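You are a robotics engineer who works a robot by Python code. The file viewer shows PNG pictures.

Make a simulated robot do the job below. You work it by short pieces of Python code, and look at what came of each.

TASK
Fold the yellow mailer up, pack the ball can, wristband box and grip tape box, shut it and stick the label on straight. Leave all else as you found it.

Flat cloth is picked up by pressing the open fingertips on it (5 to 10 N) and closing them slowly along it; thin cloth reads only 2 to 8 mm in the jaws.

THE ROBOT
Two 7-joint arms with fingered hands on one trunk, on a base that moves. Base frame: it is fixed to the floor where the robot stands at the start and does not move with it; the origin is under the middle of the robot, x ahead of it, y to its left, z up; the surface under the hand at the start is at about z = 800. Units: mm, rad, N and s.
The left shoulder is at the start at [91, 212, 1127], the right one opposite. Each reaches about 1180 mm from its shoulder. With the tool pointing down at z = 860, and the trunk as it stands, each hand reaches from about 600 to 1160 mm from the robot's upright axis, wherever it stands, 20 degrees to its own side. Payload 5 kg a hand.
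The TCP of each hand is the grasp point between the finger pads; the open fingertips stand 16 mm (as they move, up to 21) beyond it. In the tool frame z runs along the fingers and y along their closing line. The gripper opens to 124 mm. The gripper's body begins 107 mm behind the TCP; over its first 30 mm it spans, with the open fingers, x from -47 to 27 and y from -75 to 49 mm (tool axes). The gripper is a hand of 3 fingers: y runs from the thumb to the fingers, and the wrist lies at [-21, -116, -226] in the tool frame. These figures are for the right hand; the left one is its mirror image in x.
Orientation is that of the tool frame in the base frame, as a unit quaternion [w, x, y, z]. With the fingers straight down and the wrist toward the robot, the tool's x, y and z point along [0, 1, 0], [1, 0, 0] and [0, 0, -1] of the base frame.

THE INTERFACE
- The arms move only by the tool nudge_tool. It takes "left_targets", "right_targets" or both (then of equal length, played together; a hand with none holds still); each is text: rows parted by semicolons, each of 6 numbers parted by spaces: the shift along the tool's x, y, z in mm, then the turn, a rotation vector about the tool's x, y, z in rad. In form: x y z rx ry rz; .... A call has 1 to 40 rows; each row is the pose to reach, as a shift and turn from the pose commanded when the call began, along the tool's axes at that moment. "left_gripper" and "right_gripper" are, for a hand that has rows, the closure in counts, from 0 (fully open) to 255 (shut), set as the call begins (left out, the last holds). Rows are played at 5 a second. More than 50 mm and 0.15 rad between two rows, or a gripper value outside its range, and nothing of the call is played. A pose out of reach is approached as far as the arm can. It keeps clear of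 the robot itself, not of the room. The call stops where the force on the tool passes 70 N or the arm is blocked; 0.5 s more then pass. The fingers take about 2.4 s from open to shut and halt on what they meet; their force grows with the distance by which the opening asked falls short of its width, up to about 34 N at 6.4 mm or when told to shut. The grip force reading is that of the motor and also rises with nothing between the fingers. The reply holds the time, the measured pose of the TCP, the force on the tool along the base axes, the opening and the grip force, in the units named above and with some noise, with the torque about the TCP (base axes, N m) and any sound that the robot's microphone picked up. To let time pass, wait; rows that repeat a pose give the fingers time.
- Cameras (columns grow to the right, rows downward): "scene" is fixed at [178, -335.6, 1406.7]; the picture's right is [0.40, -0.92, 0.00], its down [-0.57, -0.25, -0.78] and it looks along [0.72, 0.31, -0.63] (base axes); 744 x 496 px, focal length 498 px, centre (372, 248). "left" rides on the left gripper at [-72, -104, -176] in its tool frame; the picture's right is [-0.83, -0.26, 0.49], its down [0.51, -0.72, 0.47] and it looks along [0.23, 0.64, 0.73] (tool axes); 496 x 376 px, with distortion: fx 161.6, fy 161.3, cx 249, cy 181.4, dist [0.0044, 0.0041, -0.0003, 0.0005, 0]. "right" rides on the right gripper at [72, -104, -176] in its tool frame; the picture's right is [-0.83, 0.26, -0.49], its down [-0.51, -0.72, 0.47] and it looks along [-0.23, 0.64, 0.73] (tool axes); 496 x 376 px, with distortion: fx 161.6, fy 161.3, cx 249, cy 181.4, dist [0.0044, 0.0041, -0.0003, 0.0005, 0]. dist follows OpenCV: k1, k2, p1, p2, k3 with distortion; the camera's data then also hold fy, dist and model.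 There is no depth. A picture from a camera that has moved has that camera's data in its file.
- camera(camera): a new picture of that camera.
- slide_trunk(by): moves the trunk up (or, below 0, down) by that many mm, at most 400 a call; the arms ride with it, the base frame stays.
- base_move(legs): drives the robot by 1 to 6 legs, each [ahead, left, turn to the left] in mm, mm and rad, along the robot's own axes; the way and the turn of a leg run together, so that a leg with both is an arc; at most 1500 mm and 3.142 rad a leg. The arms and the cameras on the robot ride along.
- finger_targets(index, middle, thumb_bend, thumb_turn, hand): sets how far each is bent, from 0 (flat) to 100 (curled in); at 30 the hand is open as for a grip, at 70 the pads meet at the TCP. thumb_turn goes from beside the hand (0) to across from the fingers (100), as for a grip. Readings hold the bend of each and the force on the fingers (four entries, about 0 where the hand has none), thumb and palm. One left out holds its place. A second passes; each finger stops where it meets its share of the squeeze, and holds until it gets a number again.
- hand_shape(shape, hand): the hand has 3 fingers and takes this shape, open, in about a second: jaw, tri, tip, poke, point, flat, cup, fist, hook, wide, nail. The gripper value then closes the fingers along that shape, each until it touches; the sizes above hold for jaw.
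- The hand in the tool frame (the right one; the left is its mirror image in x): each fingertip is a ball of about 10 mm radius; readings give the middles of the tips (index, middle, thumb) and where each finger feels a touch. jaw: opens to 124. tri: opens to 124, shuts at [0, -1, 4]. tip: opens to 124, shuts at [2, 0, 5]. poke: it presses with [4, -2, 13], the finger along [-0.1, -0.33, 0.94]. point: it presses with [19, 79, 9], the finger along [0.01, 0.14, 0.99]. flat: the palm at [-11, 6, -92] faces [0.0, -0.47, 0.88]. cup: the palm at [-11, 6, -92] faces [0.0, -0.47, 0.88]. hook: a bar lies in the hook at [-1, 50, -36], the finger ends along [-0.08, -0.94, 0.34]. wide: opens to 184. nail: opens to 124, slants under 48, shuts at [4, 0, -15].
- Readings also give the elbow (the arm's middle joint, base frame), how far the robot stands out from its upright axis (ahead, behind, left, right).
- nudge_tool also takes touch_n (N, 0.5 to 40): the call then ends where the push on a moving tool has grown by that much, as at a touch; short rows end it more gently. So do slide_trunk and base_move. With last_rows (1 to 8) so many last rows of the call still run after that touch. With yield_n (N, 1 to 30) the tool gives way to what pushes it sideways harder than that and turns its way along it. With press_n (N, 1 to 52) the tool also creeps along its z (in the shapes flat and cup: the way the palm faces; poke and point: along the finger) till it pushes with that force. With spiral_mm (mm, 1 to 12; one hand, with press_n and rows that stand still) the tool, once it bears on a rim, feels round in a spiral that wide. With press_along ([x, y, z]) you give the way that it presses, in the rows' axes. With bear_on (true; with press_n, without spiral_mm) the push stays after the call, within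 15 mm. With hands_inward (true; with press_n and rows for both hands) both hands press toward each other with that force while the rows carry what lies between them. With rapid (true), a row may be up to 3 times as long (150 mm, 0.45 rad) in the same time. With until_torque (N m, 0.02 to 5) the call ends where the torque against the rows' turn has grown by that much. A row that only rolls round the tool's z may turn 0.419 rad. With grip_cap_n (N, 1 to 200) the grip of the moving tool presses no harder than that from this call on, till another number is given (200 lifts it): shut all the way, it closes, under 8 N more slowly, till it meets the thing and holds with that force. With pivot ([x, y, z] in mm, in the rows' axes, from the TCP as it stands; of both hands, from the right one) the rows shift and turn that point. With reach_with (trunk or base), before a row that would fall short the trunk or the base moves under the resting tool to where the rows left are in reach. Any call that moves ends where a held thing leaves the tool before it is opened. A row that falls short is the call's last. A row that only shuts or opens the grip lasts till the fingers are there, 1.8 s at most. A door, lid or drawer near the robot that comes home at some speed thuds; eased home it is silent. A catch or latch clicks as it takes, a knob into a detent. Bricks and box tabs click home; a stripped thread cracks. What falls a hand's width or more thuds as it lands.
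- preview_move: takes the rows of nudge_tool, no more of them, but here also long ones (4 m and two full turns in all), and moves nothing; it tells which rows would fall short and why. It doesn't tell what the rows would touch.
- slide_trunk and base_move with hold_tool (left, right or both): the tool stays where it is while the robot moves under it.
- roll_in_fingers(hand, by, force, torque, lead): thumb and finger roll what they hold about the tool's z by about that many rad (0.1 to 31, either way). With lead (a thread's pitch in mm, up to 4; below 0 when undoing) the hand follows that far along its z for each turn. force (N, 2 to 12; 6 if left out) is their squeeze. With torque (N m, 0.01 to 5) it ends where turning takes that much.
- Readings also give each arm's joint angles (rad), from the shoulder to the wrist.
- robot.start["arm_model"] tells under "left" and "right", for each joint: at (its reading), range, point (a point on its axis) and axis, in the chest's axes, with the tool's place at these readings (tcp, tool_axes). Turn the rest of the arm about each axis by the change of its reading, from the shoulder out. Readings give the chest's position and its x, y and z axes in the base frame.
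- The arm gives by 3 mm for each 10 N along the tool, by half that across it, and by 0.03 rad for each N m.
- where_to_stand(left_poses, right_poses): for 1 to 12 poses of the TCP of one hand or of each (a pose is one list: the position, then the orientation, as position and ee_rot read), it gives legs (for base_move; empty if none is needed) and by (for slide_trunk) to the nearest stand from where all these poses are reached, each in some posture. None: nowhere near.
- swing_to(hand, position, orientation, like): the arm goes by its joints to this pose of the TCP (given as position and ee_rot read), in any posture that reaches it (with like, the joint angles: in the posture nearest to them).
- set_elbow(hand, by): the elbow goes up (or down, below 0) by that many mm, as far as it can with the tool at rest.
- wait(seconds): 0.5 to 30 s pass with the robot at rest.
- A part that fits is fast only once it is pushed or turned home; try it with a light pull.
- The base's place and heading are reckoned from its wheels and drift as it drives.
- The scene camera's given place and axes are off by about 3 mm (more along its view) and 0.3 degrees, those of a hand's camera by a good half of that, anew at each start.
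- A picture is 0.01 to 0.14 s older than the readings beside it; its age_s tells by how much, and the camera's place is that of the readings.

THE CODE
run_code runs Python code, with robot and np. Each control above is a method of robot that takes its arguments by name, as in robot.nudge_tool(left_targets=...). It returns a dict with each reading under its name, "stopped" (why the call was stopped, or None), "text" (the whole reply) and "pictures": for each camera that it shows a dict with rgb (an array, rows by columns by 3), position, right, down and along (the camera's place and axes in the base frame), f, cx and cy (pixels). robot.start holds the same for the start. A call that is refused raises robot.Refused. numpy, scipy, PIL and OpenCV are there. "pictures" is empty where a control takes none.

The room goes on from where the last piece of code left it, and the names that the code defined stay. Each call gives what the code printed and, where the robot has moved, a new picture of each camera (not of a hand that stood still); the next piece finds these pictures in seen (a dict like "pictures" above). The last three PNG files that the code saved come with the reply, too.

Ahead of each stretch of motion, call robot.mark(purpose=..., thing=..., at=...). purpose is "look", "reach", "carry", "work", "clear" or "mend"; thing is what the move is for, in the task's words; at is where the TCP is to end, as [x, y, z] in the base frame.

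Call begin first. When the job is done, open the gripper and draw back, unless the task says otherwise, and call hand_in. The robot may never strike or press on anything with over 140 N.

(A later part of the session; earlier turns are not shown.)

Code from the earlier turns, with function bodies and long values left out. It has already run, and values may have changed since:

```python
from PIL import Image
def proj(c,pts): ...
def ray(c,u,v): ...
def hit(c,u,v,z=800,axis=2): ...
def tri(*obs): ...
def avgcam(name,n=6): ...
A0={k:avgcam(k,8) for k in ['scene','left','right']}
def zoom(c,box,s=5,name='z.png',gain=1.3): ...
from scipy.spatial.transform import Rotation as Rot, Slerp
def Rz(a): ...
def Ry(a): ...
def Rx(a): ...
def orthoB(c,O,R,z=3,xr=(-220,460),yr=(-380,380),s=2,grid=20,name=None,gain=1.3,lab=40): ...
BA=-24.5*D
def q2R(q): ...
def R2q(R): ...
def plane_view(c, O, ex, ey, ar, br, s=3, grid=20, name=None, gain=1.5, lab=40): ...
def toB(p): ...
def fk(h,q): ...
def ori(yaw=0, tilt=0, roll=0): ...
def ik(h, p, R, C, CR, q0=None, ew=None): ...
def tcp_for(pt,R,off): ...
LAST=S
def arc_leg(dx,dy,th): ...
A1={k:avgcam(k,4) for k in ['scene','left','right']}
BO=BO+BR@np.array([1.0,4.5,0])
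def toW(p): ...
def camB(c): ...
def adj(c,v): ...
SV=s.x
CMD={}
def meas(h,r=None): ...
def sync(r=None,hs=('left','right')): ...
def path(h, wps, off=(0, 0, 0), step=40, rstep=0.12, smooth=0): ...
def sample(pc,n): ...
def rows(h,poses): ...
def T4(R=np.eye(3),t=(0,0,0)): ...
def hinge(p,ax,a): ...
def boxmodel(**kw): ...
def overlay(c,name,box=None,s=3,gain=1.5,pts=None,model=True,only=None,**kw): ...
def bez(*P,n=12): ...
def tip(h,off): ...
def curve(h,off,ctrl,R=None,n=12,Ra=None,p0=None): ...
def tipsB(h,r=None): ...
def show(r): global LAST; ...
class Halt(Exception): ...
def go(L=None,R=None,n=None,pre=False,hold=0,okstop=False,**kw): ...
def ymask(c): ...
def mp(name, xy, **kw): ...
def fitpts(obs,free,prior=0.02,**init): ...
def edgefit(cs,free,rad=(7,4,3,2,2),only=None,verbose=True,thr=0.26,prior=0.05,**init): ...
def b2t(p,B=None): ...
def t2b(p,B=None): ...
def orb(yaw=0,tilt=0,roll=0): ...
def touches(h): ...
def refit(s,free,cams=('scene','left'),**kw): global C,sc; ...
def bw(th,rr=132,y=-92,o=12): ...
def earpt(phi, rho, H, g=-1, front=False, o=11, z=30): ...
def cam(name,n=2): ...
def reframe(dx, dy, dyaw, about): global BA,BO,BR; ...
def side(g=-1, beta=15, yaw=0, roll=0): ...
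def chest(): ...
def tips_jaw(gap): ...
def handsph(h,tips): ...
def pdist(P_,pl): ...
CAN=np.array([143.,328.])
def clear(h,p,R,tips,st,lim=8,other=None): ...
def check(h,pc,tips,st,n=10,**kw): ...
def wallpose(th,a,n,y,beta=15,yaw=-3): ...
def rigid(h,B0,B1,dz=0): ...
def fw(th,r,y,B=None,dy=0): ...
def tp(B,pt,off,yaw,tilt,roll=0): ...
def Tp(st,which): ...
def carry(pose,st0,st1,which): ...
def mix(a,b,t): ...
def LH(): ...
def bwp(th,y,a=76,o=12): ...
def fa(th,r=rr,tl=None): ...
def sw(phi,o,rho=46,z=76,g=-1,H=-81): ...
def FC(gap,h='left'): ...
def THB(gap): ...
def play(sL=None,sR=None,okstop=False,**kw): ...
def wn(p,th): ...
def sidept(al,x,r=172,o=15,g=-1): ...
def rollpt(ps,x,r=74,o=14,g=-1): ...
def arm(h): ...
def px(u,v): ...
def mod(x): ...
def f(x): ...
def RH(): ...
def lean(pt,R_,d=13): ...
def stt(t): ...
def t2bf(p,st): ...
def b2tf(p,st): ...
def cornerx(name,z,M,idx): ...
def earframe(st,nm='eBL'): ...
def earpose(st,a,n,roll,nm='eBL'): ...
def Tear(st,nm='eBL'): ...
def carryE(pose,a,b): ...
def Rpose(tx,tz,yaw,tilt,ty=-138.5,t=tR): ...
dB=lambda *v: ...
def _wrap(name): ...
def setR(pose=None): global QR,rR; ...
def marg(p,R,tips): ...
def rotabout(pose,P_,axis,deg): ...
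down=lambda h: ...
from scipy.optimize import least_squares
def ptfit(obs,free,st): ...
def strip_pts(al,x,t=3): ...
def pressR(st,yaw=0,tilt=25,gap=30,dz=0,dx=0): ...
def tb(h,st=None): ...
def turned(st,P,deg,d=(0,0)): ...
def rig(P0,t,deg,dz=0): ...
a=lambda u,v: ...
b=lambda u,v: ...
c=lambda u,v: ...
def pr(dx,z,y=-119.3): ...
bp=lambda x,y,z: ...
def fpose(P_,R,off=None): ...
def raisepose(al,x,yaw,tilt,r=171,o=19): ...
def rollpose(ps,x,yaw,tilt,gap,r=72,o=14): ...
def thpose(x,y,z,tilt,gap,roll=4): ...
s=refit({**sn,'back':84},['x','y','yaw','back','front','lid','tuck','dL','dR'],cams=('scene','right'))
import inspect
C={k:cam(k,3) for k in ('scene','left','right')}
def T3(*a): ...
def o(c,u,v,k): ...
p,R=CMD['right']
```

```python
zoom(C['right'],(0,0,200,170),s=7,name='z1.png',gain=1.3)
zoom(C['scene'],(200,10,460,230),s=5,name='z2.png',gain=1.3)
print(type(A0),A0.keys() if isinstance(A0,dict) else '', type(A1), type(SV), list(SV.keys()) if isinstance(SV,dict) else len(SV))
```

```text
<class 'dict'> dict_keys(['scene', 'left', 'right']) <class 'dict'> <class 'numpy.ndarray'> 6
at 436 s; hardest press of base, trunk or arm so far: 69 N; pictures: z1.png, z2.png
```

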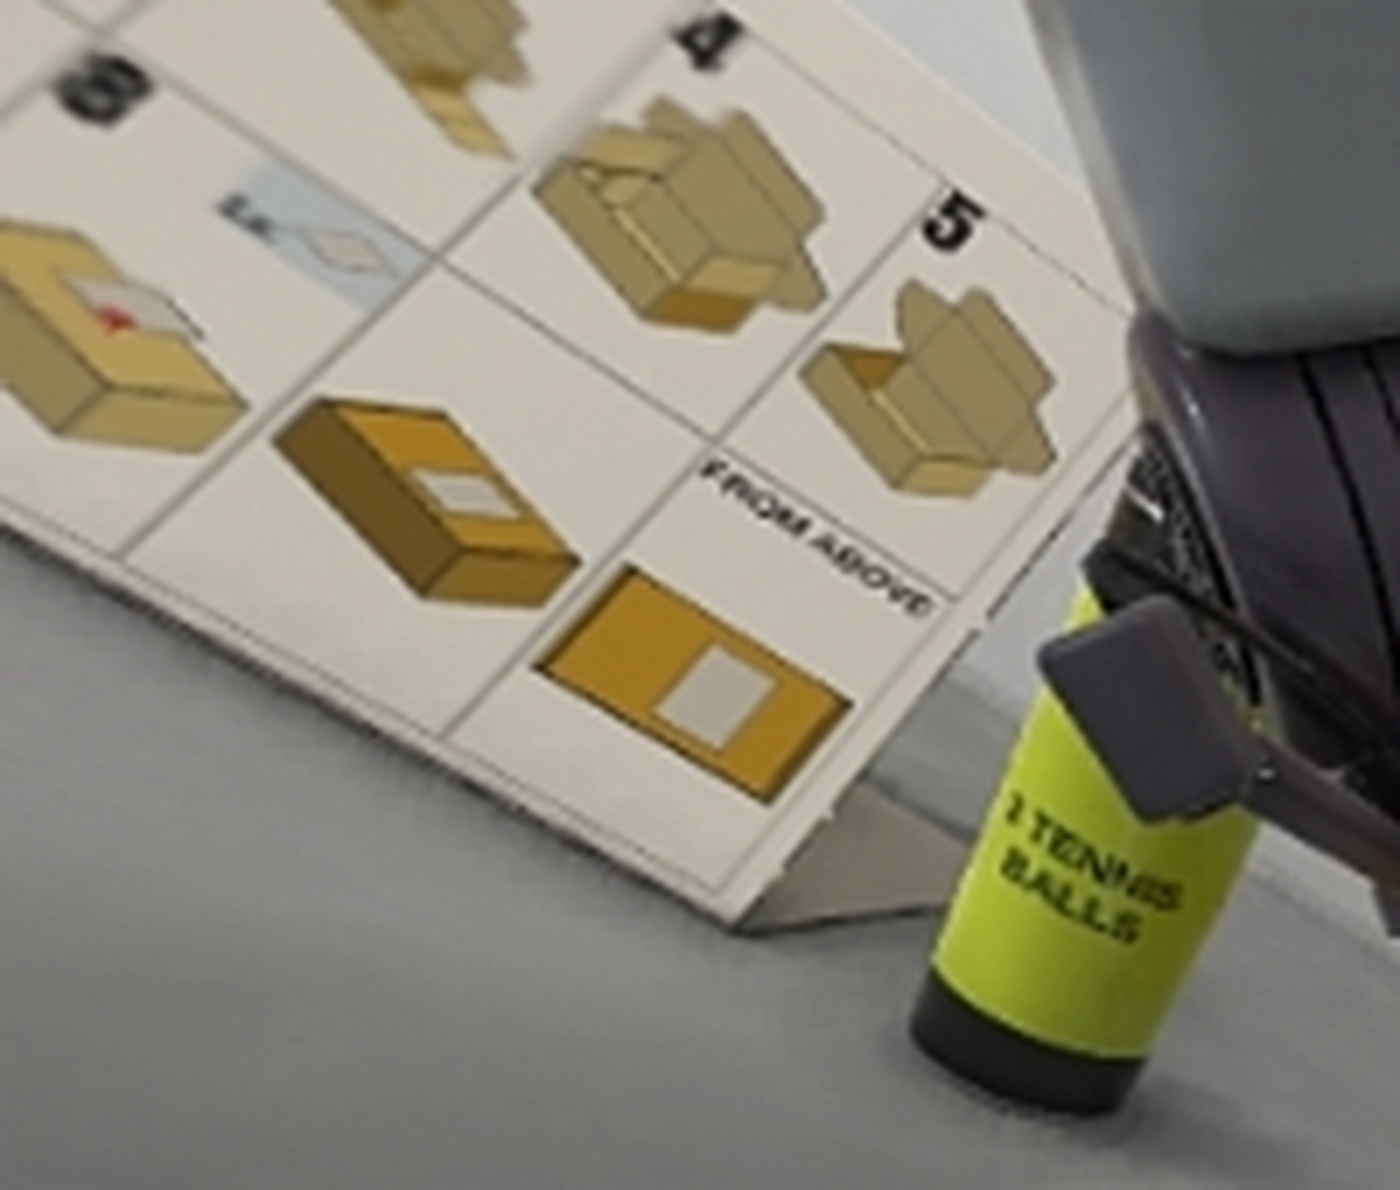

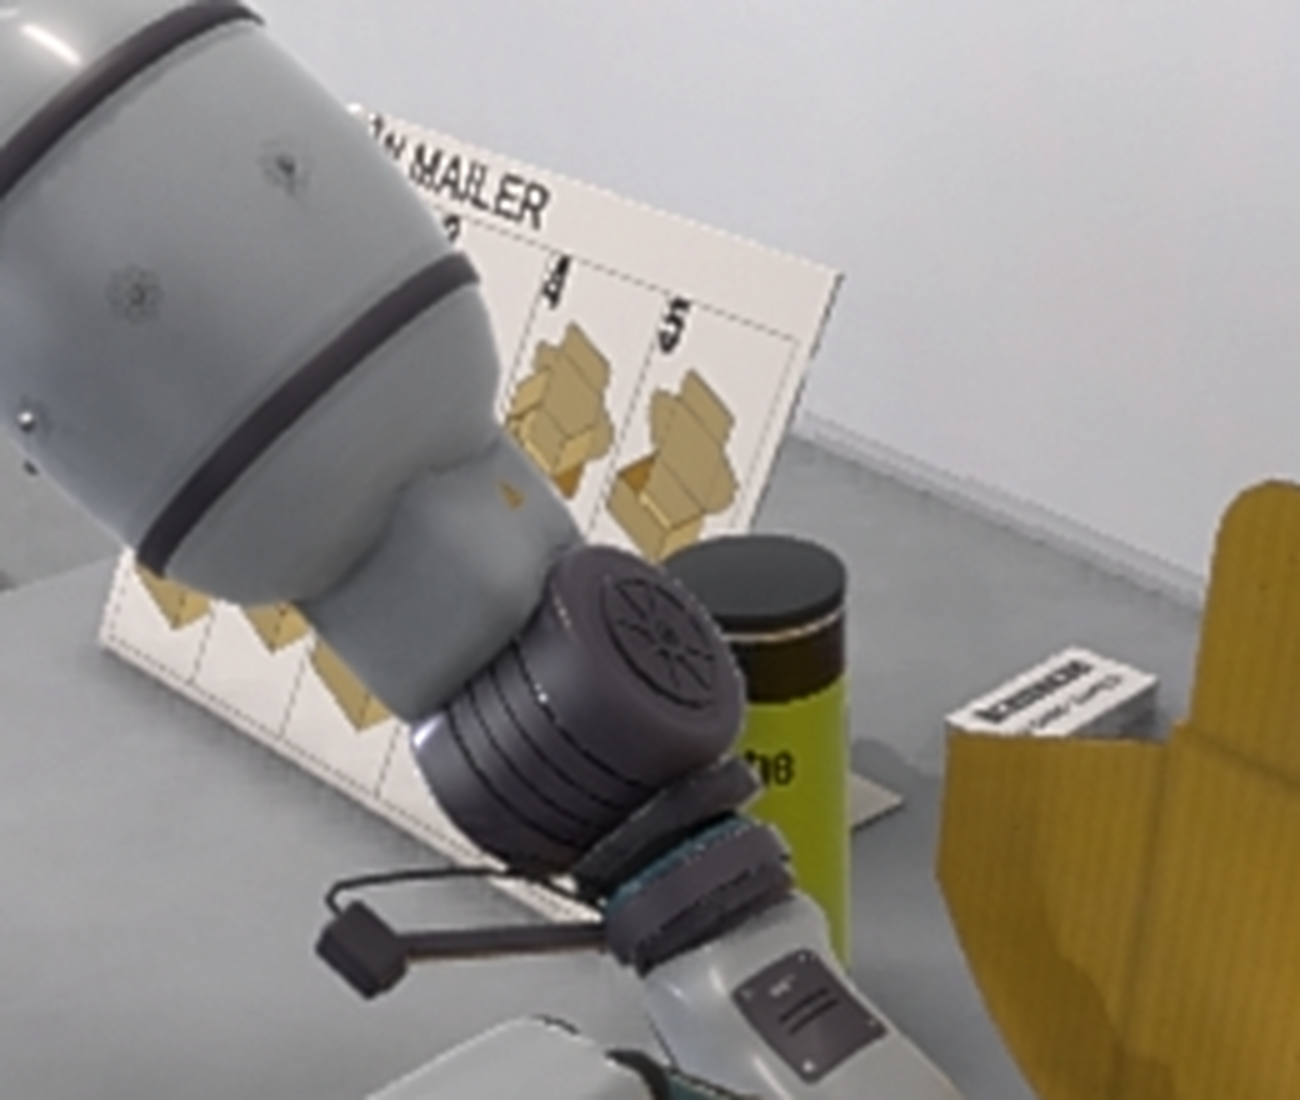

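```python
cBR=hit(C['right'],735/7-.5,930/7-.5,0); cBL=hit(C['scene'],220-.5,139-.5,0); cBB=hit(C['scene'],380.6-.5,170-.5,0)
print(cBR,cBL,cBB)
nn=cBL-cBR; nn/=np.linalg.norm(nn)
rr=ray(C['scene'],368.4-.5,65-.5); rr=rr[1] if isinstance(rr,tuple) else rr
o_=np.array(C['scene']['position']); t_=np.dot(cBR-o_,nn)/np.dot(rr,nn); print('top right',o_+t_*rr)
print(A0['scene']['position'],A1['position'] if 'position' in A1 else A1.keys(), C['scene']['position'])
print('can bottom', hit(C['right'],915/7-.5,1040/7-.5,0),hit(C['right'],1120/7-.5,1105/7-.5,0),hit(C['right'],1010/7-.5,1100/7-.5,0))
```

```text
[119.25608358 402.8871337    0.        ] [9.70372060e+01 8.32188850e+02 1.13686838e-13] [303.23344612 414.37967789   0.        ]
top right [262.85452213 410.31919373 263.43385879]
[ 178.  -335.6 1406.7] dict_keys(['scene', 'left', 'right']) [-428.00508783 -366.69349253  607.84693074]
can bottom [113.75990233 337.21873695   0.        ] [1.50065953e+02 2.79938798e+02 2.84217094e-14] [109.54770987 300.25232459   0.        ]
at 436 s; hardest press of base, trunk or arm so far: 69 N; pictures: none, as the robot has not moved
```

```python
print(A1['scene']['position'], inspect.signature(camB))
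im0=np.clip(A0['scene']['rgb'],0,255).astype(np.uint8); im1=np.clip(A1['scene']['rgb'],0,255).astype(np.uint8)
Image.fromarray(im0).resize((1488,992),Image.LANCZOS).save('z1.png')
zoom(A0['scene'],(320,100,520,230),s=7,name='z2.png',gain=1.2)
print(np.round(toB(np.array(A0['scene']['position'])),1))
```

```text
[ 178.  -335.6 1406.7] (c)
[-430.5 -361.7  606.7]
at 436 s; hardest press of base, trunk or arm so far: 69 N; pictures: z1.png, z2.png
```

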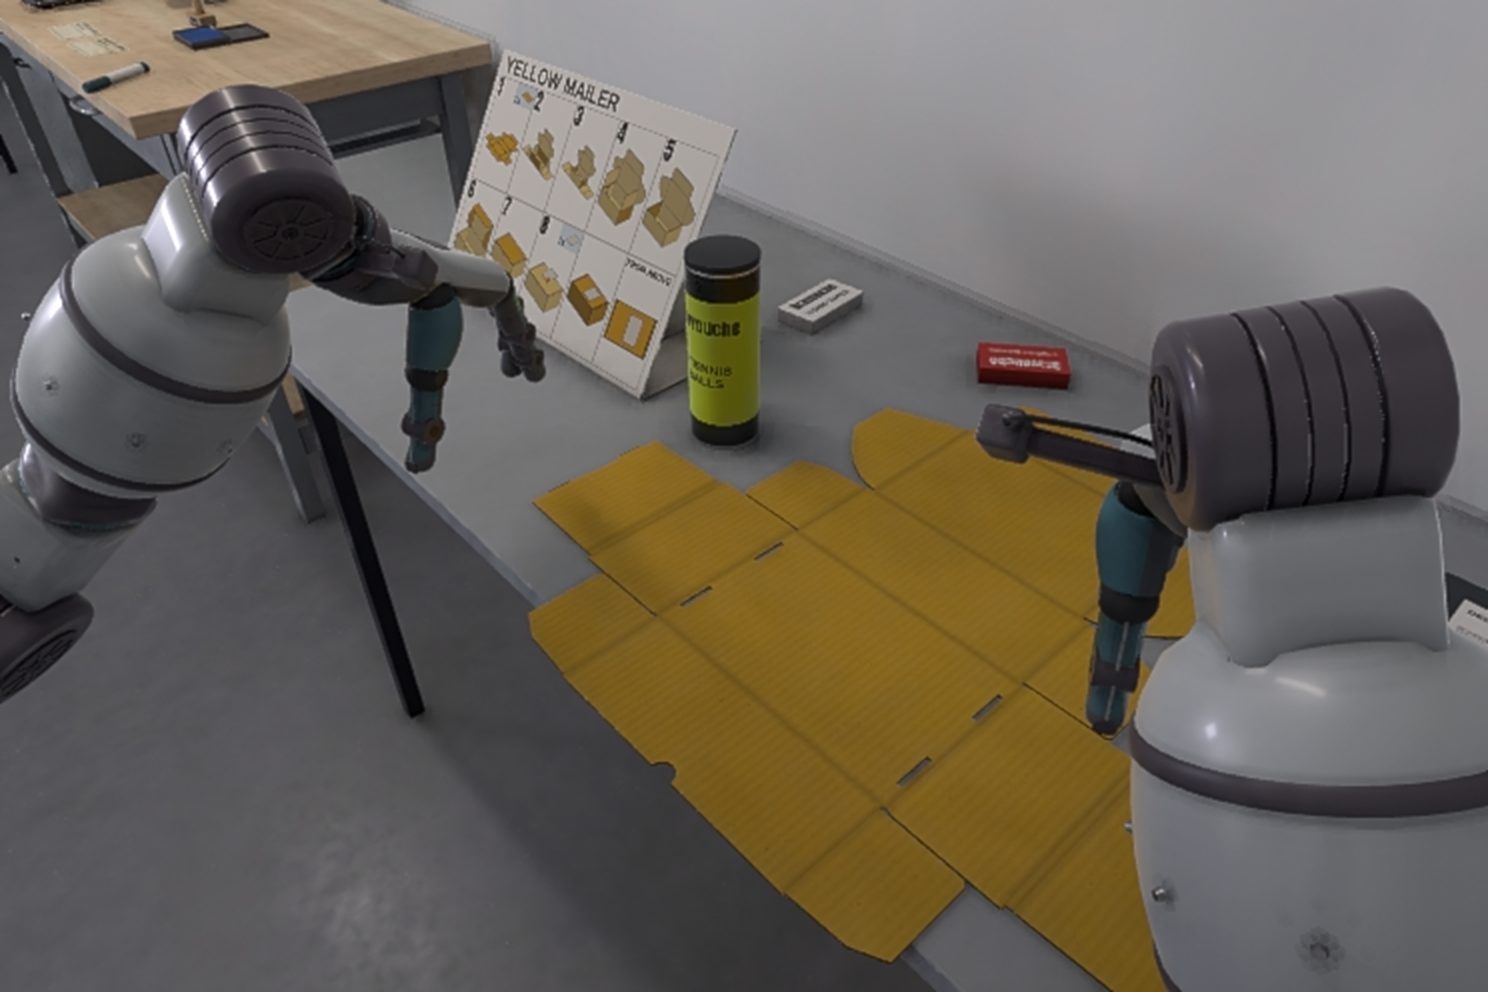

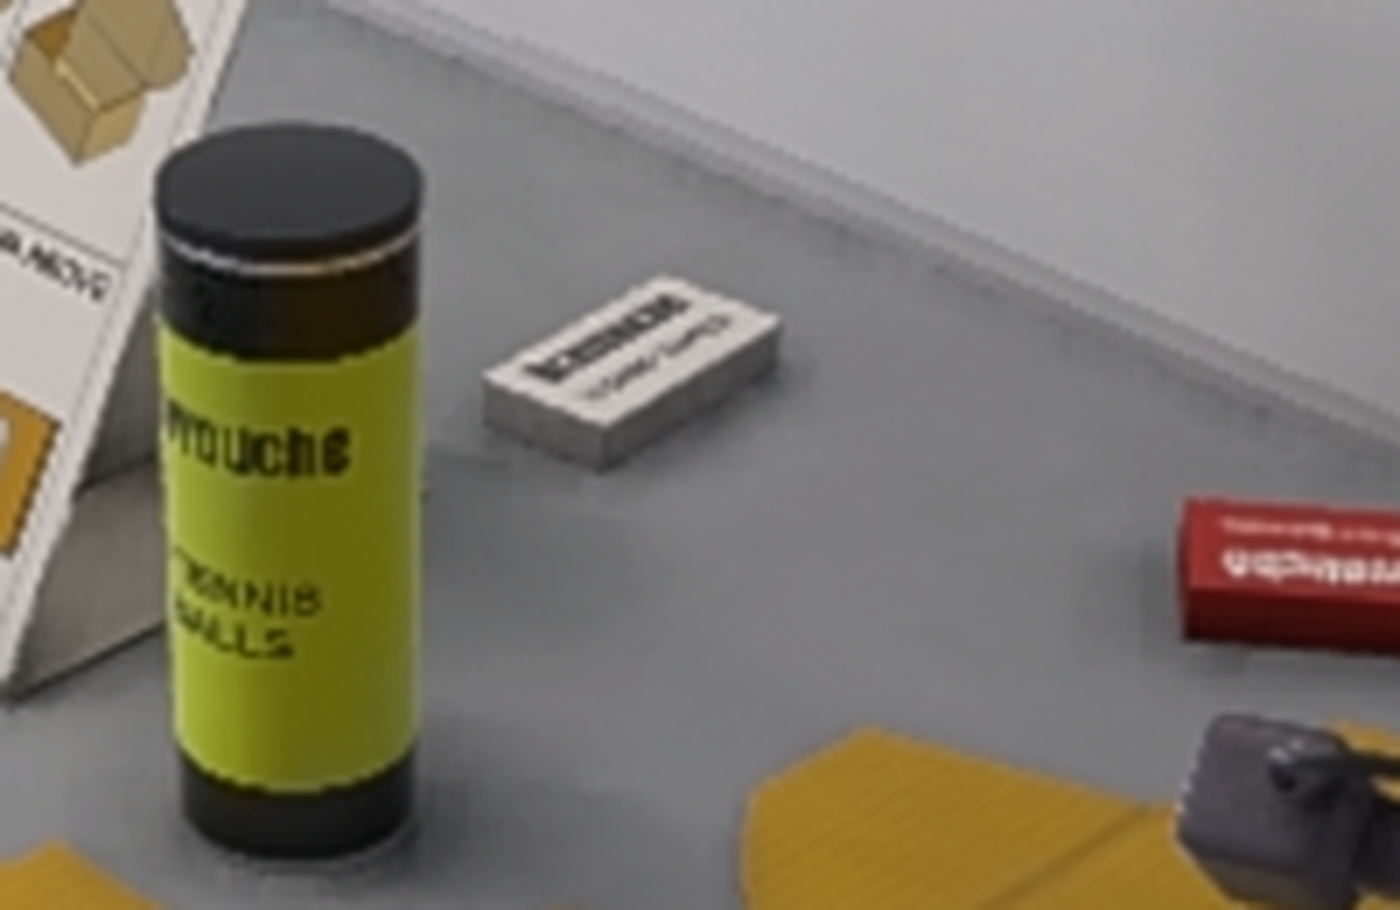

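```python
S0=dict(C['scene']); S0['rgb']=A0['scene']['rgb']
zoom(S0,(480,160,545,200),s=20,name='z1.png',gain=1.4)
zoom(S0,(382,132,440,174),s=22,name='z2.png',gain=1.2)
```

```text
at 436 s; hardest press of base, trunk or arm so far: 69 N; pictures: z1.png, z2.png
```

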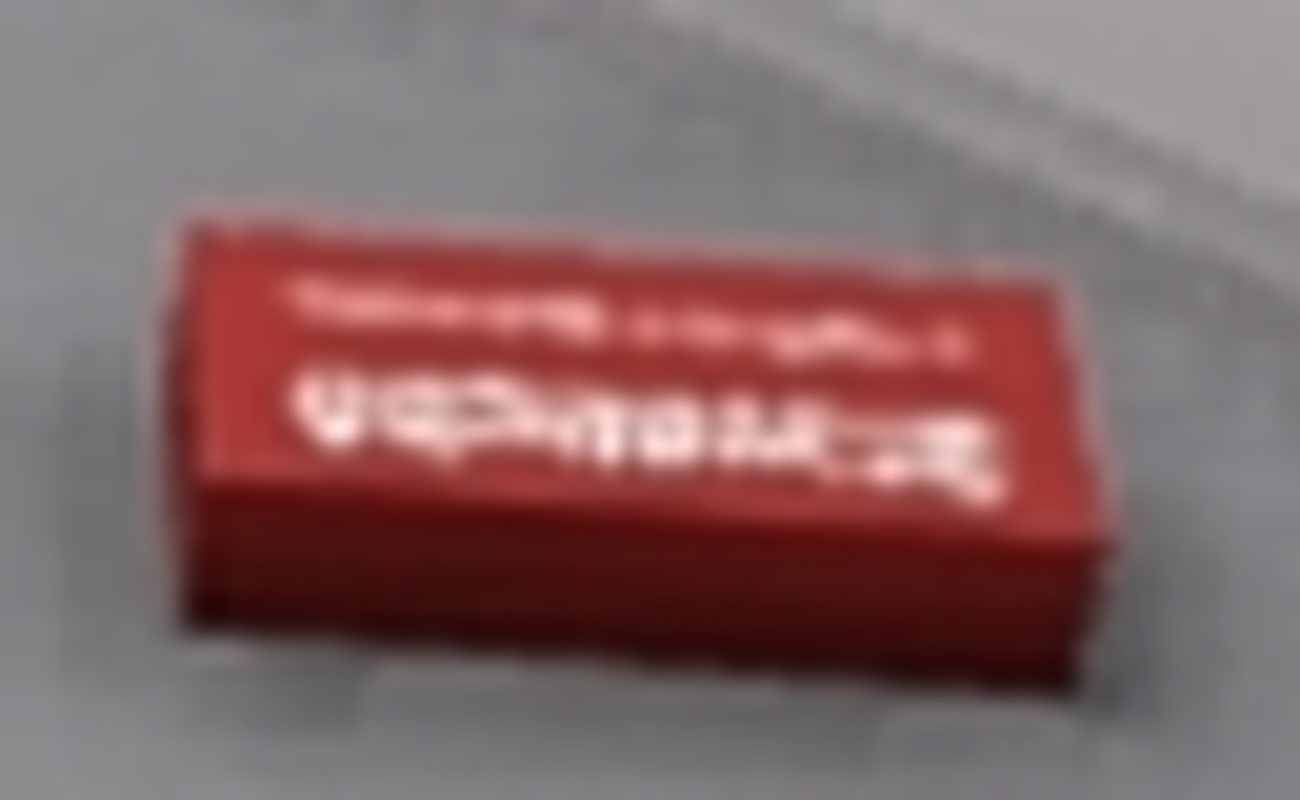

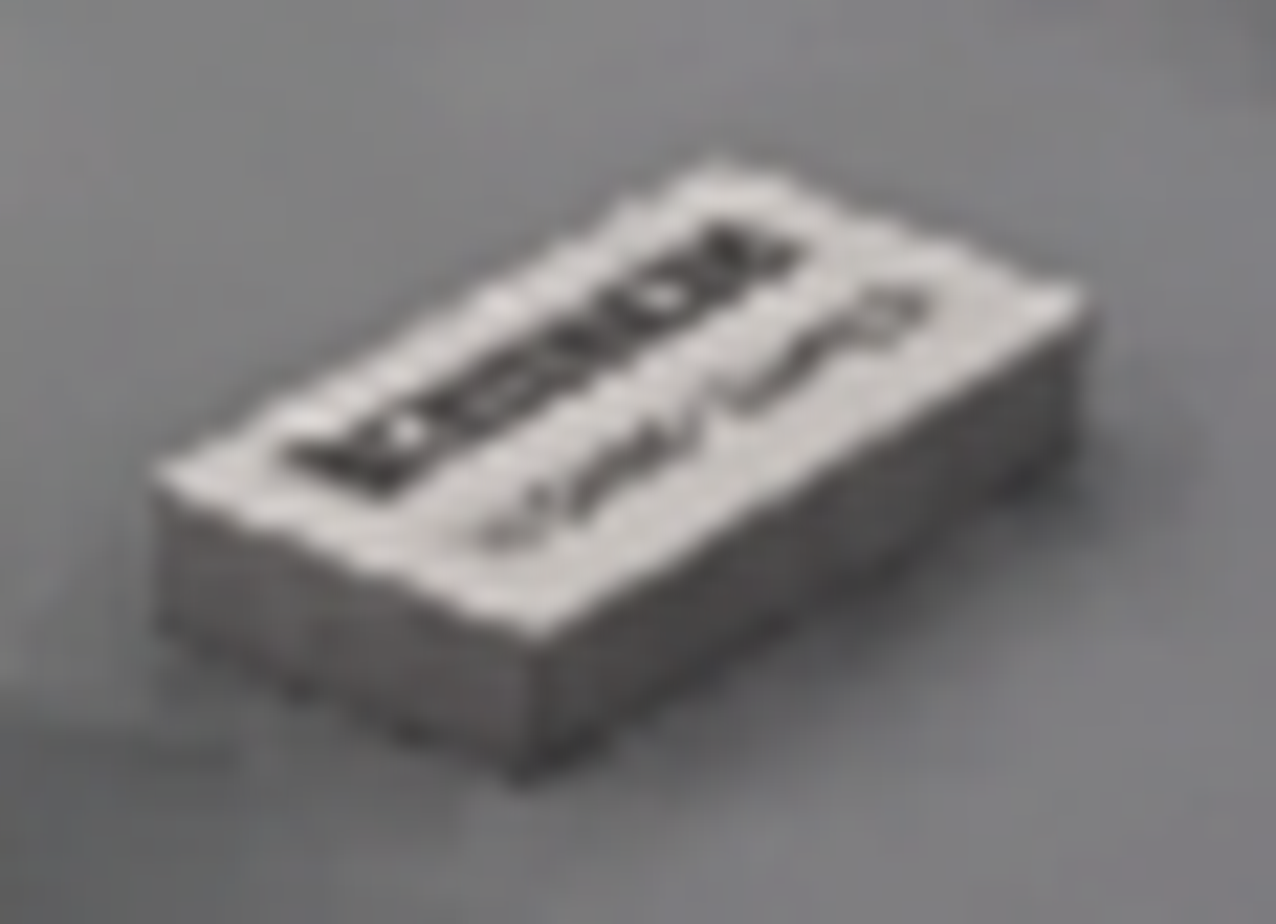

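```python
def cubpt(v,sg):
    x,y,yaw,L,W,H=v
    return np.array([x,y,0])+Rz(np.radians(yaw))@np.array([sg[0]*L/2,sg[1]*W/2,sg[2]*H])
def cubfit(obs,v0,fix=()):
    v0=np.array(v0,float); fr=[i for i in range(6) if i not in fix]
    def f(z):
        v=v0.copy(); v[fr]=z
        return np.concatenate([np.array(proj(c,cubpt(v,sg))).ravel()-np.array([u,vv]) for c,u,vv,sg in obs])
    r=least_squares(f,v0[fr]); v=v0.copy(); v[fr]=r.x
    return v,np.round(r.fun,1)
def Z(c,x0,y0,k,u,v,sg): return (c,x0+u/k-.5,y0+v/k-.5,sg)
ob=[Z(S0,480,160,20,185,220,(-1,1,1)),Z(S0,480,160,20,1062,280,(1,1,1)),Z(S0,480,160,20,1112,540,(1,-1,1)),Z(S0,480,160,20,200,478,(-1,-1,1)),Z(S0,480,160,20,180,632,(-1,-1,0)),Z(S0,480,160,20,1078,697,(1,-1,0))]
RED,e=cubfit(ob,(460,145,-53,95,60,25)); print(np.round(RED,1),e)
ob=[Z(S0,382,132,22,150,475,(-1,1,1)),Z(S0,382,132,22,720,155,(1,1,1)),Z(S0,382,132,22,1100,300,(1,-1,1)),Z(S0,382,132,22,535,645,(-1,-1,1)),Z(S0,382,132,22,160,630,(-1,1,0)),Z(S0,382,132,22,530,790,(-1,-1,0)),Z(S0,382,132,22,1080,450,(1,-1,0))]
WHT,e=cubfit(ob,(393,395,0,103,52,25)); print(np.round(WHT,1),e)
# can in first picture
def Zp(c,x0,y0,k,u,v): return (c,x0+u/k-.5,y0+v/k-.5)
b=hit(*Zp(S0,320,100,7,297,860),0); print('can near bottom',b)
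cp=np.array(S0['position']); dr=(b-cp)[:2]; dr/=np.linalg.norm(dr)
for H in (195,200,205,210):
    n_=hit(*Zp(S0,320,100,7,290,243),H); f_=hit(*Zp(S0,320,100,7,290,123),H); l_=hit(*Zp(S0,320,100,7,157,183),H); r_=hit(*Zp(S0,320,100,7,423,183),H)
    print(H,np.round(n_,1),np.round((n_+f_)/2,1),np.linalg.norm(n_-f_).round(1),np.linalg.norm(l_-r_).round(1))
print(np.linalg.norm(hit(*Zp(S0,320,100,7,180,805),0)-hit(*Zp(S0,320,100,7,413,805),0)))
```

```text
[472.4 154.9 -50.6 100.   58.2  20.5] [-0.   0.  -0.1  0.   0.1  0.1  0.2 -0.1 -0.1 -0.  -0.   0. ]
[405.7 413.2   6.7 105.5  55.   19.3] [ 0.2  0.2  0.   0.3 -0.1  0.   0.1 -0.5 -0.4  0.1  0.  -0.1  0.3 -0. ]
can near bottom [124.51696347 278.01520474   0.        ]
195 [131.9 284.4 195. ] [157.1 313.2 195. ] 76.6 73.1
200 [125.1 276.5 200. ] [150.1 305.  200. ] 75.6 72.2
205 [118.4 268.6 205. ] [143.  296.7 205. ] 74.7 71.3
210 [111.6 260.7 210. ] [135.9 288.5 210. ] 73.8 70.5
71.2222974885897
at 436 s; hardest press of base, trunk or arm so far: 69 N; pictures: none, as the robot has not moved
```

```python
Sn=C['scene']
print('can top scene',hit(*Zp(Sn,200,10,5,755,577),200), hit(*Zp(Sn,200,10,5,847,580),200))
print('card BR scene',hit(*Zp(S0,0,0,2,641,398),0))
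def Wpose(p,R):
    return list(np.round(toW(np.array(p,float)),1))+list(np.round(R2q(Rz(BA)@R),4))
print(Wpose(*meas('left')))
print(np.round(ori(0,0,20),2), np.round(ori(0,20,0),2))
for nm,p,R in [('red',(472,155,20),ori(-50.6,0,0)),('wht',(406,413,20),ori(15,0,0))]:
    r_=robot.where_to_stand(left_poses=[[float(x) for x in Wpose(p,R)]])
    print(nm,r_['text'])
print(robot.start['text'][:1500])
```

```text
can top scene [136.82125164 320.02393498 200.        ] [160.83090113 294.27893582 200.        ]
card BR scene [115.73672285 410.32704853   0.        ]
[np.float64(727.5), np.float64(-107.8), np.float64(826.6), np.float64(0.104), np.float64(0.9733), np.float64(-0.2041), np.float64(0.014)]
[[ 0.    1.    0.  ]
 [ 0.94  0.    0.34]
 [ 0.34  0.   -0.94]] [[ 0.    0.94  0.34]
 [ 1.    0.    0.  ]
 [ 0.    0.34 -0.94]]
red legs: [[375.0, -150.0, 0.0]]
by: 0.0
wht legs: [[225.0, 0.0, 0.0]]
by: -100.0
clock: 0.0
left_position: [711.3, 136.1, 958.1]
left_ee_rot: [-0.001, 0.707, 0.707, -0.001]
left_force: [-0.1, -0.6, -0.2]
left_ft_torque: [0.02, -0.03, 0.0]
left_finger_gap: 123.8
left_gripper_force: 0.0
left_shape: jaw
left_bend: [30.0, 30.0, 30.0, 97.0]
left_finger forces: [0.0, 0.1, 0.0, 0.0, 0.0, 0.0]
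left_fingertips: [[-9.2, 71.2, 4.4], [16.6, 71.9, 4.9], [0.4, -72.3, 2.4]]
left_joint angles: [1.436, 0.475, -0.494, 2.128, 0.567, -2.011, 0.724]
left_elbow: [434.3, 416.4, 860.8]
right_position: [651.6, -374.8, 978.2]
right_ee_rot: [0.0, 0.707, 0.707, 0.0]
right_force: [0.7, -0.2, 0.0]
right_ft_torque: [0.01, -0.01, 0.0]
right_finger_gap: 123.5
right_gripper_force: 0.1
right_shape: jaw
right_bend: [30.0, 30.0, 30.0, 97.0]
right_finger forces: [0.0, 0.1, 0.0, 0.0, 0.0, 0.0]
right_fingertips: [[8.9, 70.9, 4.4], [-15.7, 72.6, 4.5], [0.4, -72.4, 1.7]]
right_joint angles: [1.157, 0.735, 0.049, 2.187, 0.815, -1.967, 0.4]
right_elbow: [308.2, -534.1, 845.9]
trunk travel left (down, up): [-318.0, 245.0]
robot x, y, heading: [1.8, -2.9, 0.0]
stands out: [807.0, 291.0, 505.0, 627.0]
chest position: [74.5, 0.0, 1139.2]
chest axes: [[0.828, 0.0, -0.5607], [0.0, 1.0, 0.0], [0.5607, 0.0, 0.828]]
at 436 s; hardest press of base, trunk or arm so far: 69 N; pictures: scene
```

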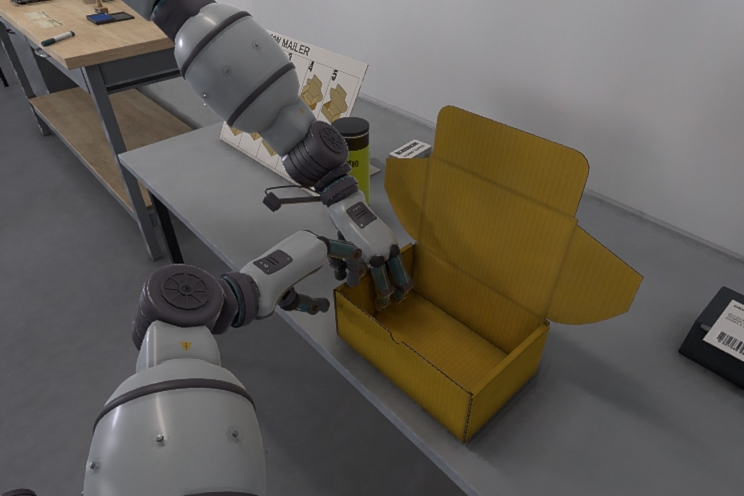

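```python
CAN=np.array([137.,319.]) if isinstance(CAN,np.ndarray) else (137,319)
print(CAN)
def side_ori(head,pitch):
    # left hand, index up; tool z along heading, pitched down
    z=np.array([np.cos(np.radians(head))*np.cos(np.radians(pitch)),np.sin(np.radians(head))*np.cos(np.radians(pitch)),-np.sin(np.radians(pitch))])
    y=np.array([-np.sin(np.radians(head)),np.cos(np.radians(head)),0])
    return np.column_stack([np.cross(y,z),y,z])
Rg=side_ori(-25,12)
pg=np.array([137,319,108.])-Rg[:,2]*5
ppre=pg-Rg[:,2]*85
print(pg,ppre,np.round(Rg,2))
def spl(keys,n,ts=None):
    # keys: list of (p,R); smooth through them
    from scipy.interpolate import PchipInterpolator, CubicSpline
    from scipy.spatial.transform import RotationSpline
    Ps=np.array([k[0] for k in keys],float); Rs=Rot.from_matrix(np.array([k[1] for k in keys]))
    if ts is None:
        d=[max(np.linalg.norm(Ps[i+1]-Ps[i])/45,(Rs[i].inv()*Rs[i+1]).magnitude()/0.13,1e-3) for i in range(len(keys)-1)]
        ts=np.concatenate([[0],np.cumsum(d)])
    ts=np.array(ts,float)
    if n is None: n=int(np.ceil(ts[-1]*1.12))
    t=np.linspace(ts[0],ts[-1],n+1)[1:]
    Pp=PchipInterpolator(ts,Ps)(t); Rr=Slerp(ts,Rs)(t).as_matrix()
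    return [(Pp[i],Rr[i]) for i in range(n)]
def steps(h,sm):
    pr=[CMD[h]]+list(sm)
    return max(np.linalg.norm(pr[i+1][0]-pr[i][0]) for i in range(len(sm))).round(1), max(Rot.from_matrix(pr[i][1].T@pr[i+1][1]).magnitude() for i in range(len(sm))).round(3)
p0,R0_=CMD['left']; print(p0, meas('left')[0])
keysL=[(p0,R0_),(p0+[0,0,105],R0_),(np.array([-45,150,180.]),ori(-55,25,0)),(np.array([-20,270,175.]),ori(-15,50,15)),(ppre,Rg)]
sL=spl(keysL,None)
print(len(sL),steps('left',sL))
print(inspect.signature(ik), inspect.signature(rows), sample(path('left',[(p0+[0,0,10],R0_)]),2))
print(np.round(ori(-15,50,15),2))
```

```text
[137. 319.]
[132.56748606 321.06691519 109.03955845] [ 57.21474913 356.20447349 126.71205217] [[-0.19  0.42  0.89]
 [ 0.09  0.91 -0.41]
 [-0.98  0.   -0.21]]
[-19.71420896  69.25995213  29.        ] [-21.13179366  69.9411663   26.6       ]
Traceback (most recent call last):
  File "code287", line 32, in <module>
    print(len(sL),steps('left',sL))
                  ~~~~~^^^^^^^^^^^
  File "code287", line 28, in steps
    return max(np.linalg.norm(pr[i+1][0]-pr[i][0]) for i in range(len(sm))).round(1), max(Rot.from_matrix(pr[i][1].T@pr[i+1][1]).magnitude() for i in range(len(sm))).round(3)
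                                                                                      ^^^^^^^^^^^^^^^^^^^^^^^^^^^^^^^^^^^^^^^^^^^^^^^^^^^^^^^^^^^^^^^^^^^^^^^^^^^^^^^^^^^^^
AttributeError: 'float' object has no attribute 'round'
at 436 s; hardest press of base, trunk or arm so far: 69 N; pictures: none, as the robot has not moved
```

```python
def steps(h,sm):
    pr=[CMD[h]]+list(sm)
    return round(max(np.linalg.norm(pr[i+1][0]-pr[i][0]) for i in range(len(sm))),1), round(max(Rot.from_matrix(pr[i][1].T@pr[i+1][1]).magnitude() for i in range(len(sm))),3)
print(len(sL),steps('left',sL))
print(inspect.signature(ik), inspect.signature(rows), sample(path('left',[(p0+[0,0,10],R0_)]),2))
print(np.round(ori(-15,50,15),2))
print([ (j['range']) for j in robot.start['arm_model']['left']['joints']] if 'joints' in robot.start['arm_model']['left'] else robot.start['arm_model']['left'])
```

```text
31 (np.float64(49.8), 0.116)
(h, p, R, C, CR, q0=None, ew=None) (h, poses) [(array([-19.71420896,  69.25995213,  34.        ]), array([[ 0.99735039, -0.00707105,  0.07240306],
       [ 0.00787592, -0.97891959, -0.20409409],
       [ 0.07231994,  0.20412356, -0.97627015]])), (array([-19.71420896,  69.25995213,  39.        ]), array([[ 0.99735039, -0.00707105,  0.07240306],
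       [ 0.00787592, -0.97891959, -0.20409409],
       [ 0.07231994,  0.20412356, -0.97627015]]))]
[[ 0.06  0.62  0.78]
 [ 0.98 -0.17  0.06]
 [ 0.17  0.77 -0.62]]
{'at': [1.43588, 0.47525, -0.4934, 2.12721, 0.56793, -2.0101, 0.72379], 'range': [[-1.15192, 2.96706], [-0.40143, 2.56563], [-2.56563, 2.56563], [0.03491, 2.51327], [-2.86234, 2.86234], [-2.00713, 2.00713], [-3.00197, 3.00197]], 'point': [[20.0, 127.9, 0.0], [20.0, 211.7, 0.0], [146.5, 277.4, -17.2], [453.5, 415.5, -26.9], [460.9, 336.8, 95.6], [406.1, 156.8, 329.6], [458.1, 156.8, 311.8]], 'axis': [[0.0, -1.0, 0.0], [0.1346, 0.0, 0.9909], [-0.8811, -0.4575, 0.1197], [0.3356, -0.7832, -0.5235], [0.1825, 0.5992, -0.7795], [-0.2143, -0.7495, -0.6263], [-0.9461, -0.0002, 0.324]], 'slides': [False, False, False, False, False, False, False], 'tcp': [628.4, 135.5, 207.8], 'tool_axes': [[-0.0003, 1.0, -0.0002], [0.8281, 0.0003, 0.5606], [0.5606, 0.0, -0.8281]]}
at 436 s; hardest press of base, trunk or arm so far: 69 N; pictures: none, as the robot has not moved
```

```python
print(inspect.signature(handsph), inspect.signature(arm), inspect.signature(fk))
Cc,CRc=chest()
o_=ik('left',*sL[0],Cc,CRc,np.array(LAST['left_joint angles']))
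print(o_)
hs=handsph('left',*sL[0],tips_jaw(40)); print(type(hs),len(hs),hs[:3] if isinstance(hs,list) else list(hs.items())[:3])
print(arm('left'))
print(robot.preview_move(left_targets=rows('left',sL))['text'])
```

```text
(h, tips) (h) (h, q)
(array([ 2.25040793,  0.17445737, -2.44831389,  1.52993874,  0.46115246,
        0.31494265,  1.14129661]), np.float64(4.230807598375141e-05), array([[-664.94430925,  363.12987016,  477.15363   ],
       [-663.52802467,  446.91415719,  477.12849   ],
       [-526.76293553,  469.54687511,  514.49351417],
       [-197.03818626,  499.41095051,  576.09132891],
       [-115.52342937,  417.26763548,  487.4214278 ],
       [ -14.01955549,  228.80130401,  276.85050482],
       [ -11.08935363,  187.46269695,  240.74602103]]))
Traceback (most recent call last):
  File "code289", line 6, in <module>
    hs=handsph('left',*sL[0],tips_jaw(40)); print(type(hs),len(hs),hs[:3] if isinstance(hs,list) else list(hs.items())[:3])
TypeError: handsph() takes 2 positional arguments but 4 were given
at 436 s; hardest press of base, trunk or arm so far: 69 N; pictures: none, as the robot has not moved
```

```python
hs=handsph('left',tips_jaw(72)); print(type(hs),len(hs))
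for a_ in hs: print(a_)
print(arm('left'))
print(robot.preview_move(left_targets=rows('left',sL))['text'])
```

```text
<class 'tuple'> 3
['idxM', 'idx', 'idxK', 'idx', 'idxT', 'midM', 'mid', 'midK', 'mid', 'midT', 'th', 'th', 'th', 'th', 'thT', 'palm', 'palm', 'palm', 'palm', 'ring', 'wrist', 'cam', 'cam']
[[ -16.           47.          -87.        ]
 [ -14.06677043   48.29319979  -62.02202479]
 [ -12.13354087   49.58639958  -37.04404958]
 [ -10.31677043   50.78408449  -13.57094731]
 [  -8.5          46.            9.84038559]
 [  16.           47.          -87.        ]
 [  16.           58.09411241  -61.29162257]
 [  16.           69.18822482  -35.58324515]
 [  16.           60.59395247  -12.84045262]
 [  16.           46.            9.84038559]
 [  -5.          -28.         -105.        ]
 [  -3.75        -40.39256673  -78.04890498]
 [  -2.75        -50.30662012  -56.48802897]
 [  -1.4         -56.74513346  -26.27292513]
 [  -0.          -46.            7.84038559]
 [  23.           15.         -109.        ]
 [  -3.           15.         -109.        ]
 [  26.          -28.         -137.        ]
 [  -0.          -28.         -137.        ]
 [  21.          -71.         -166.        ]
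 [  21.         -116.         -226.        ]
 [ -72.         -104.         -176.        ]
 [ -40.          -95.         -180.        ]]
[15.  12.  16.  14.  10.5 15.  12.  16.  14.  10.5 22.  23.  17.  16.
 10.5 21.  21.  21.  21.  38.  62.  20.  12. ]
[[-664.94430925  363.12987016  477.15363   ]
 [-663.52802467  446.91415719  477.12849   ]
 [-523.80318999  468.72024952  501.91259255]
 [-189.67624303  496.451343    533.43281144]
 [-110.8206688   415.76406584  441.09612654]
 [ -15.64415139  228.41500239  226.60842197]
 [ -12.43126281  187.42617772  190.13105048]]
every row is in reach
left fingertips at the last pose, as now bent (base frame): [[929.0, 128.0, 937.0], [925.0, 134.0, 913.0], [909.0, 115.0, 927.0]]
at 436 s; hardest press of base, trunk or arm so far: 69 N; pictures: scene
```

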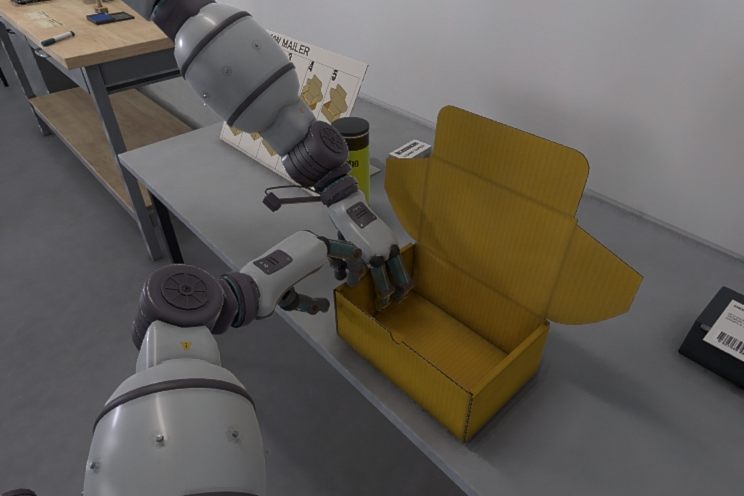

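```python
CARD=dict(b=np.array([117.,405,0]),t=np.array([265.,412,264]),n=np.array([-0.05,0.999,0]))
def carddist(P):
    P=np.atleast_2d(P); u=CARD['t']-CARD['b']; Lu=np.linalg.norm(u); u=u/Lu; n=CARD['n']-u*np.dot(CARD['n'],u); n/=np.linalg.norm(n)
    d=P-CARD['b']; a=np.clip(d@u,0,Lu); b=np.clip(d@n,0,425)
    return np.linalg.norm(d-a[:,None]*u-b[:,None]*n,axis=1)
def dry(h,sm,gap,st=None,lim=12,other=None,every=1,ch=None,q0=None):
    st=st or s; Cc,CRc=ch or chest(); q=np.array(LAST[h+'_joint angles']) if q0 is None else q0
    nm,ce,ra=handsph(h,tips_jaw(gap))
    for i,(p,R) in enumerate(sm):
        q,e,J=ik(h,p,R,Cc,CRc,q)
        if i%every and i!=len(sm)-1: continue
        W=p+ce@R.T; cd=carddist(W)-ra
        fa=np.array([J[5]+(J[3]-J[5])*t for t in np.linspace(0.15,1,8)]); fd=(carddist(fa)-np.array([55,70,80,80,80,80,80,80])).min()
        print(i,np.round(p),'e%.1f'%e,'q',np.round(q,1),'card %s %d fa %d'%(nm[int(cd.argmin())],cd.min(),fd) if min(cd.min(),fd)<60 else '','wz %d'%J[5][2],clear(h,p,R,tips_jaw(gap),st,lim=lim,other=other))
    return q
dry('left',sL,105,every=2)
```

```text
0 [-20.  69.  79.] e0.0 q [ 2.3  0.2 -2.4  1.5  0.5  0.3  1.1]  wz 276 []
2 [-20.  70. 139.] e0.0 q [ 2.4  0.2 -2.4  1.6  0.5  0.3  1.2]  wz 334 []
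4 [-30.  93. 164.] e0.0 q [ 2.3  0.4 -2.3  1.8  0.5  0.   1.2]  wz 344 []
6 [-42. 130. 178.] e0.0 q [ 2.2  0.6 -2.1  1.9  0.4 -0.2  1.2]  wz 342 []
8 [-45. 162. 180.] e0.0 q [ 2.   0.7 -1.9  2.1  0.2 -0.5  1.3]  wz 328 []
10 [-41. 194. 179.] e0.0 q [ 1.8  0.8 -1.8  2.2 -0.  -0.8  1.4]  wz 308 []
12 [-34. 225. 178.] e0.0 q [ 1.7  0.8 -1.8  2.2 -0.2 -1.   1.5]  wz 283 []
14 [-26. 253. 176.] e0.0 q [ 1.7  0.8 -1.8  2.2 -0.4 -1.3  1.6]  wz 254 []
16 [-19. 273. 175.] e0.0 q [ 1.6  0.7 -1.8  2.2 -0.5 -1.5  1.6]  wz 228 []
18 [-11. 290. 172.] e0.0 q [ 1.5  0.8 -1.7  2.2 -0.5 -1.5  1.8]  wz 218 []
20 [ -1. 307. 167.] e0.0 q [ 1.5  0.8 -1.6  2.1 -0.5 -1.5  2. ]  wz 207 []
22 [  9. 322. 161.] e0.0 q [ 1.4  0.8 -1.6  2.1 -0.6 -1.5  2.3]  wz 195 []
24 [ 19. 335. 154.] e0.0 q [ 1.3  0.8 -1.5  2.1 -0.6 -1.4  2.5]  wz 184 []
26 [ 31. 345. 146.] e0.0 q [ 1.3  0.8 -1.4  2.  -0.5 -1.4  2.7]  wz 172 []
28 [ 44. 352. 137.] e0.0 q [ 1.2  0.8 -1.3  2.  -0.5 -1.4  2.8]  wz 162 []
30 [ 57. 356. 127.] e0.0 q [ 1.1  0.7 -1.2  1.9 -0.5 -1.3  3. ]  wz 152 []
at 436 s; hardest press of base, trunk or arm so far: 69 N; pictures: none, as the robot has not moved
```

```python
p0,R0_=CMD['left']
keysL=[(p0,R0_),(p0+[0,0,12],R0_),(p0+[0,0,105],R0_),(np.array([-45,150,180.]),ori(-55,25,0)),(np.array([-20,270,175.]),ori(-15,50,15)),(ppre,Rg)]
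sL=[(p0,R0_)]*3+spl(keysL,29,ts=[0,1,3.2,8.5,15.5,29])
print(len(sL),steps('left',sL))
pr,Rr_=CMD['right']
dz=np.array([0,0,28.])
keysR=[(pr,Rr_),(pr+[-4,0,70],Rr_),(np.array([-200,-60,230.])+dz,Rr_),(np.array([-270,-330,260.])+dz,Rr_)]
sR=spl(keysR,17,ts=[0,2.5,8,17]); sR+= [sR[-1]]*(len(sL)-len(sR))
print(steps('right',sR))
robot.mark(purpose='reach',thing='ball can',at=toW(ppre).tolist())
r=play(sL,sR,okstop=True,left_gripper=108)
sync(r)
```

```text
32 (np.float64(47.1), 0.14)
(np.float64(41.1), 0.0)
right hand would fall short: row 5, 6, 7, 8, 9, 10, 11, 12, 13, 14, 15, 16, 17, 18, 19, 20, 21, 22, 23, 24, 25, 26, 27, 28, 29 (row 5: joint 4 at its end (1 is at the shoulder); short by 16.0 mm and 0.0 rad; another posture of the arm reaches the last pose; with reach_with the robot looks for a place from which the rows are in reach)
left fingertips at the last pose, as now bent (base frame): [[929.0, 128.0, 937.0], [925.0, 134.0, 913.0], [909.0, 115.0, 927.0]]
right fingertips at the last pose, as now bent (base frame): [[373.0, -381.0, 1079.0], [366.0, -406.0, 1081.0], [328.0, -371.0, 1055.0]]
Traceback (most recent call last):
  File "code292", line 12, in <module>
    r=play(sL,sR,okstop=True,left_gripper=108)
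  File "code98", line 12, in play
    if 'every row is in reach' not in pv['text']: print(pv['text']);raise Halt('not in reach')
                                                                    ^^^^^^^^^^^^^^^^^^^^^^^^^^
Halt: not in reach
at 436 s; hardest press of base, trunk or arm so far: 69 N; pictures: scene
```

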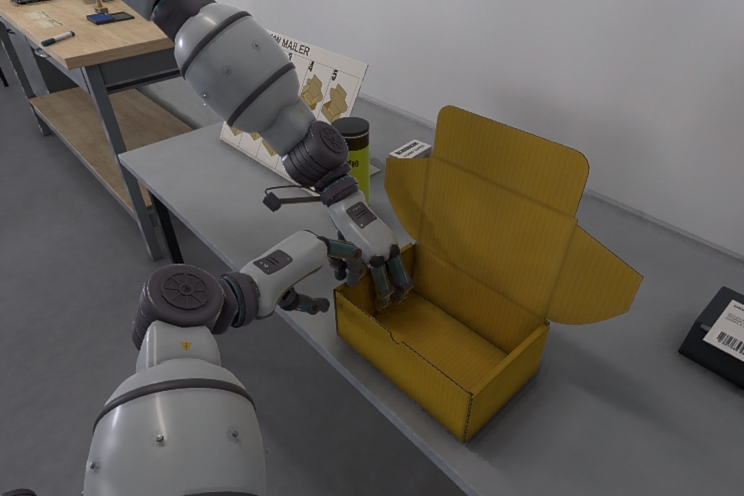

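```python
keysR=[(pr,Rr_),(pr+[0,0,68],Rr_),(np.array([-112,-130,150.])+dz,Rr_),(np.array([-230,-340,215.])+dz,Rr_)]
sR=spl(keysR,17,ts=[0,2.5,9,17]); sR+= [sR[-1]]*(len(sL)-len(sR))
print(steps('right',sR))
r=play(sL,sR,okstop=True,left_gripper=108)
sync(r)
```

```text
(np.float64(42.3), 0.0)
t=442.6 stop=None
 left: B[ 56.6 356.6 128.7] F[-0.2  0.8 -0.2] gap 105.2 g 0.0 elb[-433.  722.  162.] ff[0.0, 0.0, 0.0, 0.0, 0.1, 0.0] tips[[89, 410, 137], [85, 414, 111], [32, 297, 127]]
 right: B[-219.1 -343.1  221.5] F[ 0.   0.4 -0.5] gap 30.9 g 0.1 elb[-759. -415.  655.] ff[0.0, 0.1, 0.1, 0.0, 0.0, 0.1] tips[[-195, -333, 229], [-194, -359, 230], [-241, -343, 204]]
  off by right [ 10.9  -3.1 -21.5]
at 443 s; hardest press of base, trunk or arm so far: 69 N; pictures: scene, right, left
```

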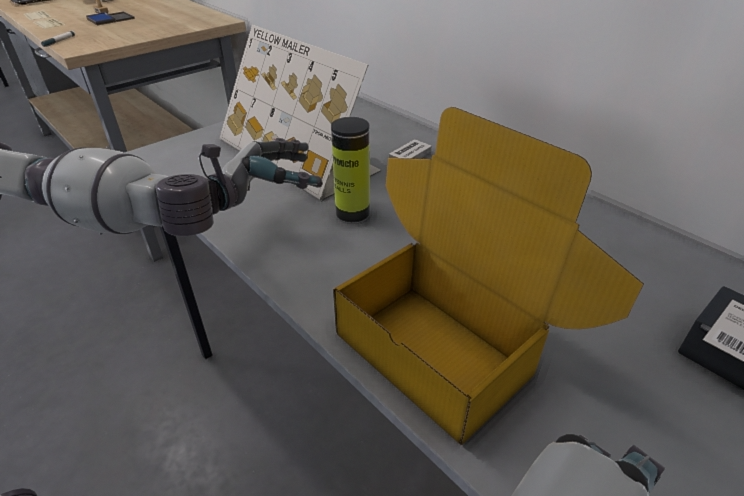

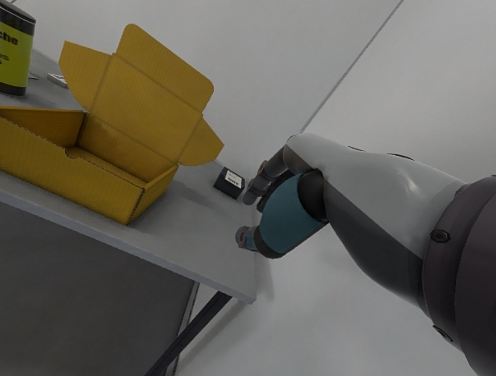

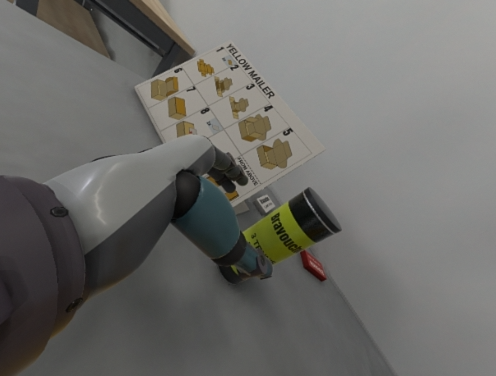

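```python
C={k:cam(k,3) for k in ('scene','left','right')}
CL1=C['left']; CR1=C['right']
zoom(C['left'],(190,120,360,300),s=7,name='z1.png',gain=1.4)
zoom(C['scene'],(320,90,660,460),s=4,name='z2.png',gain=1.4)
zoom(C['right'],(0,10,260,240),s=5,name='z3.png',gain=1.4)
```

```text
at 443 s; hardest press of base, trunk or arm so far: 69 N; pictures: z1.png, z2.png, z3.png
```

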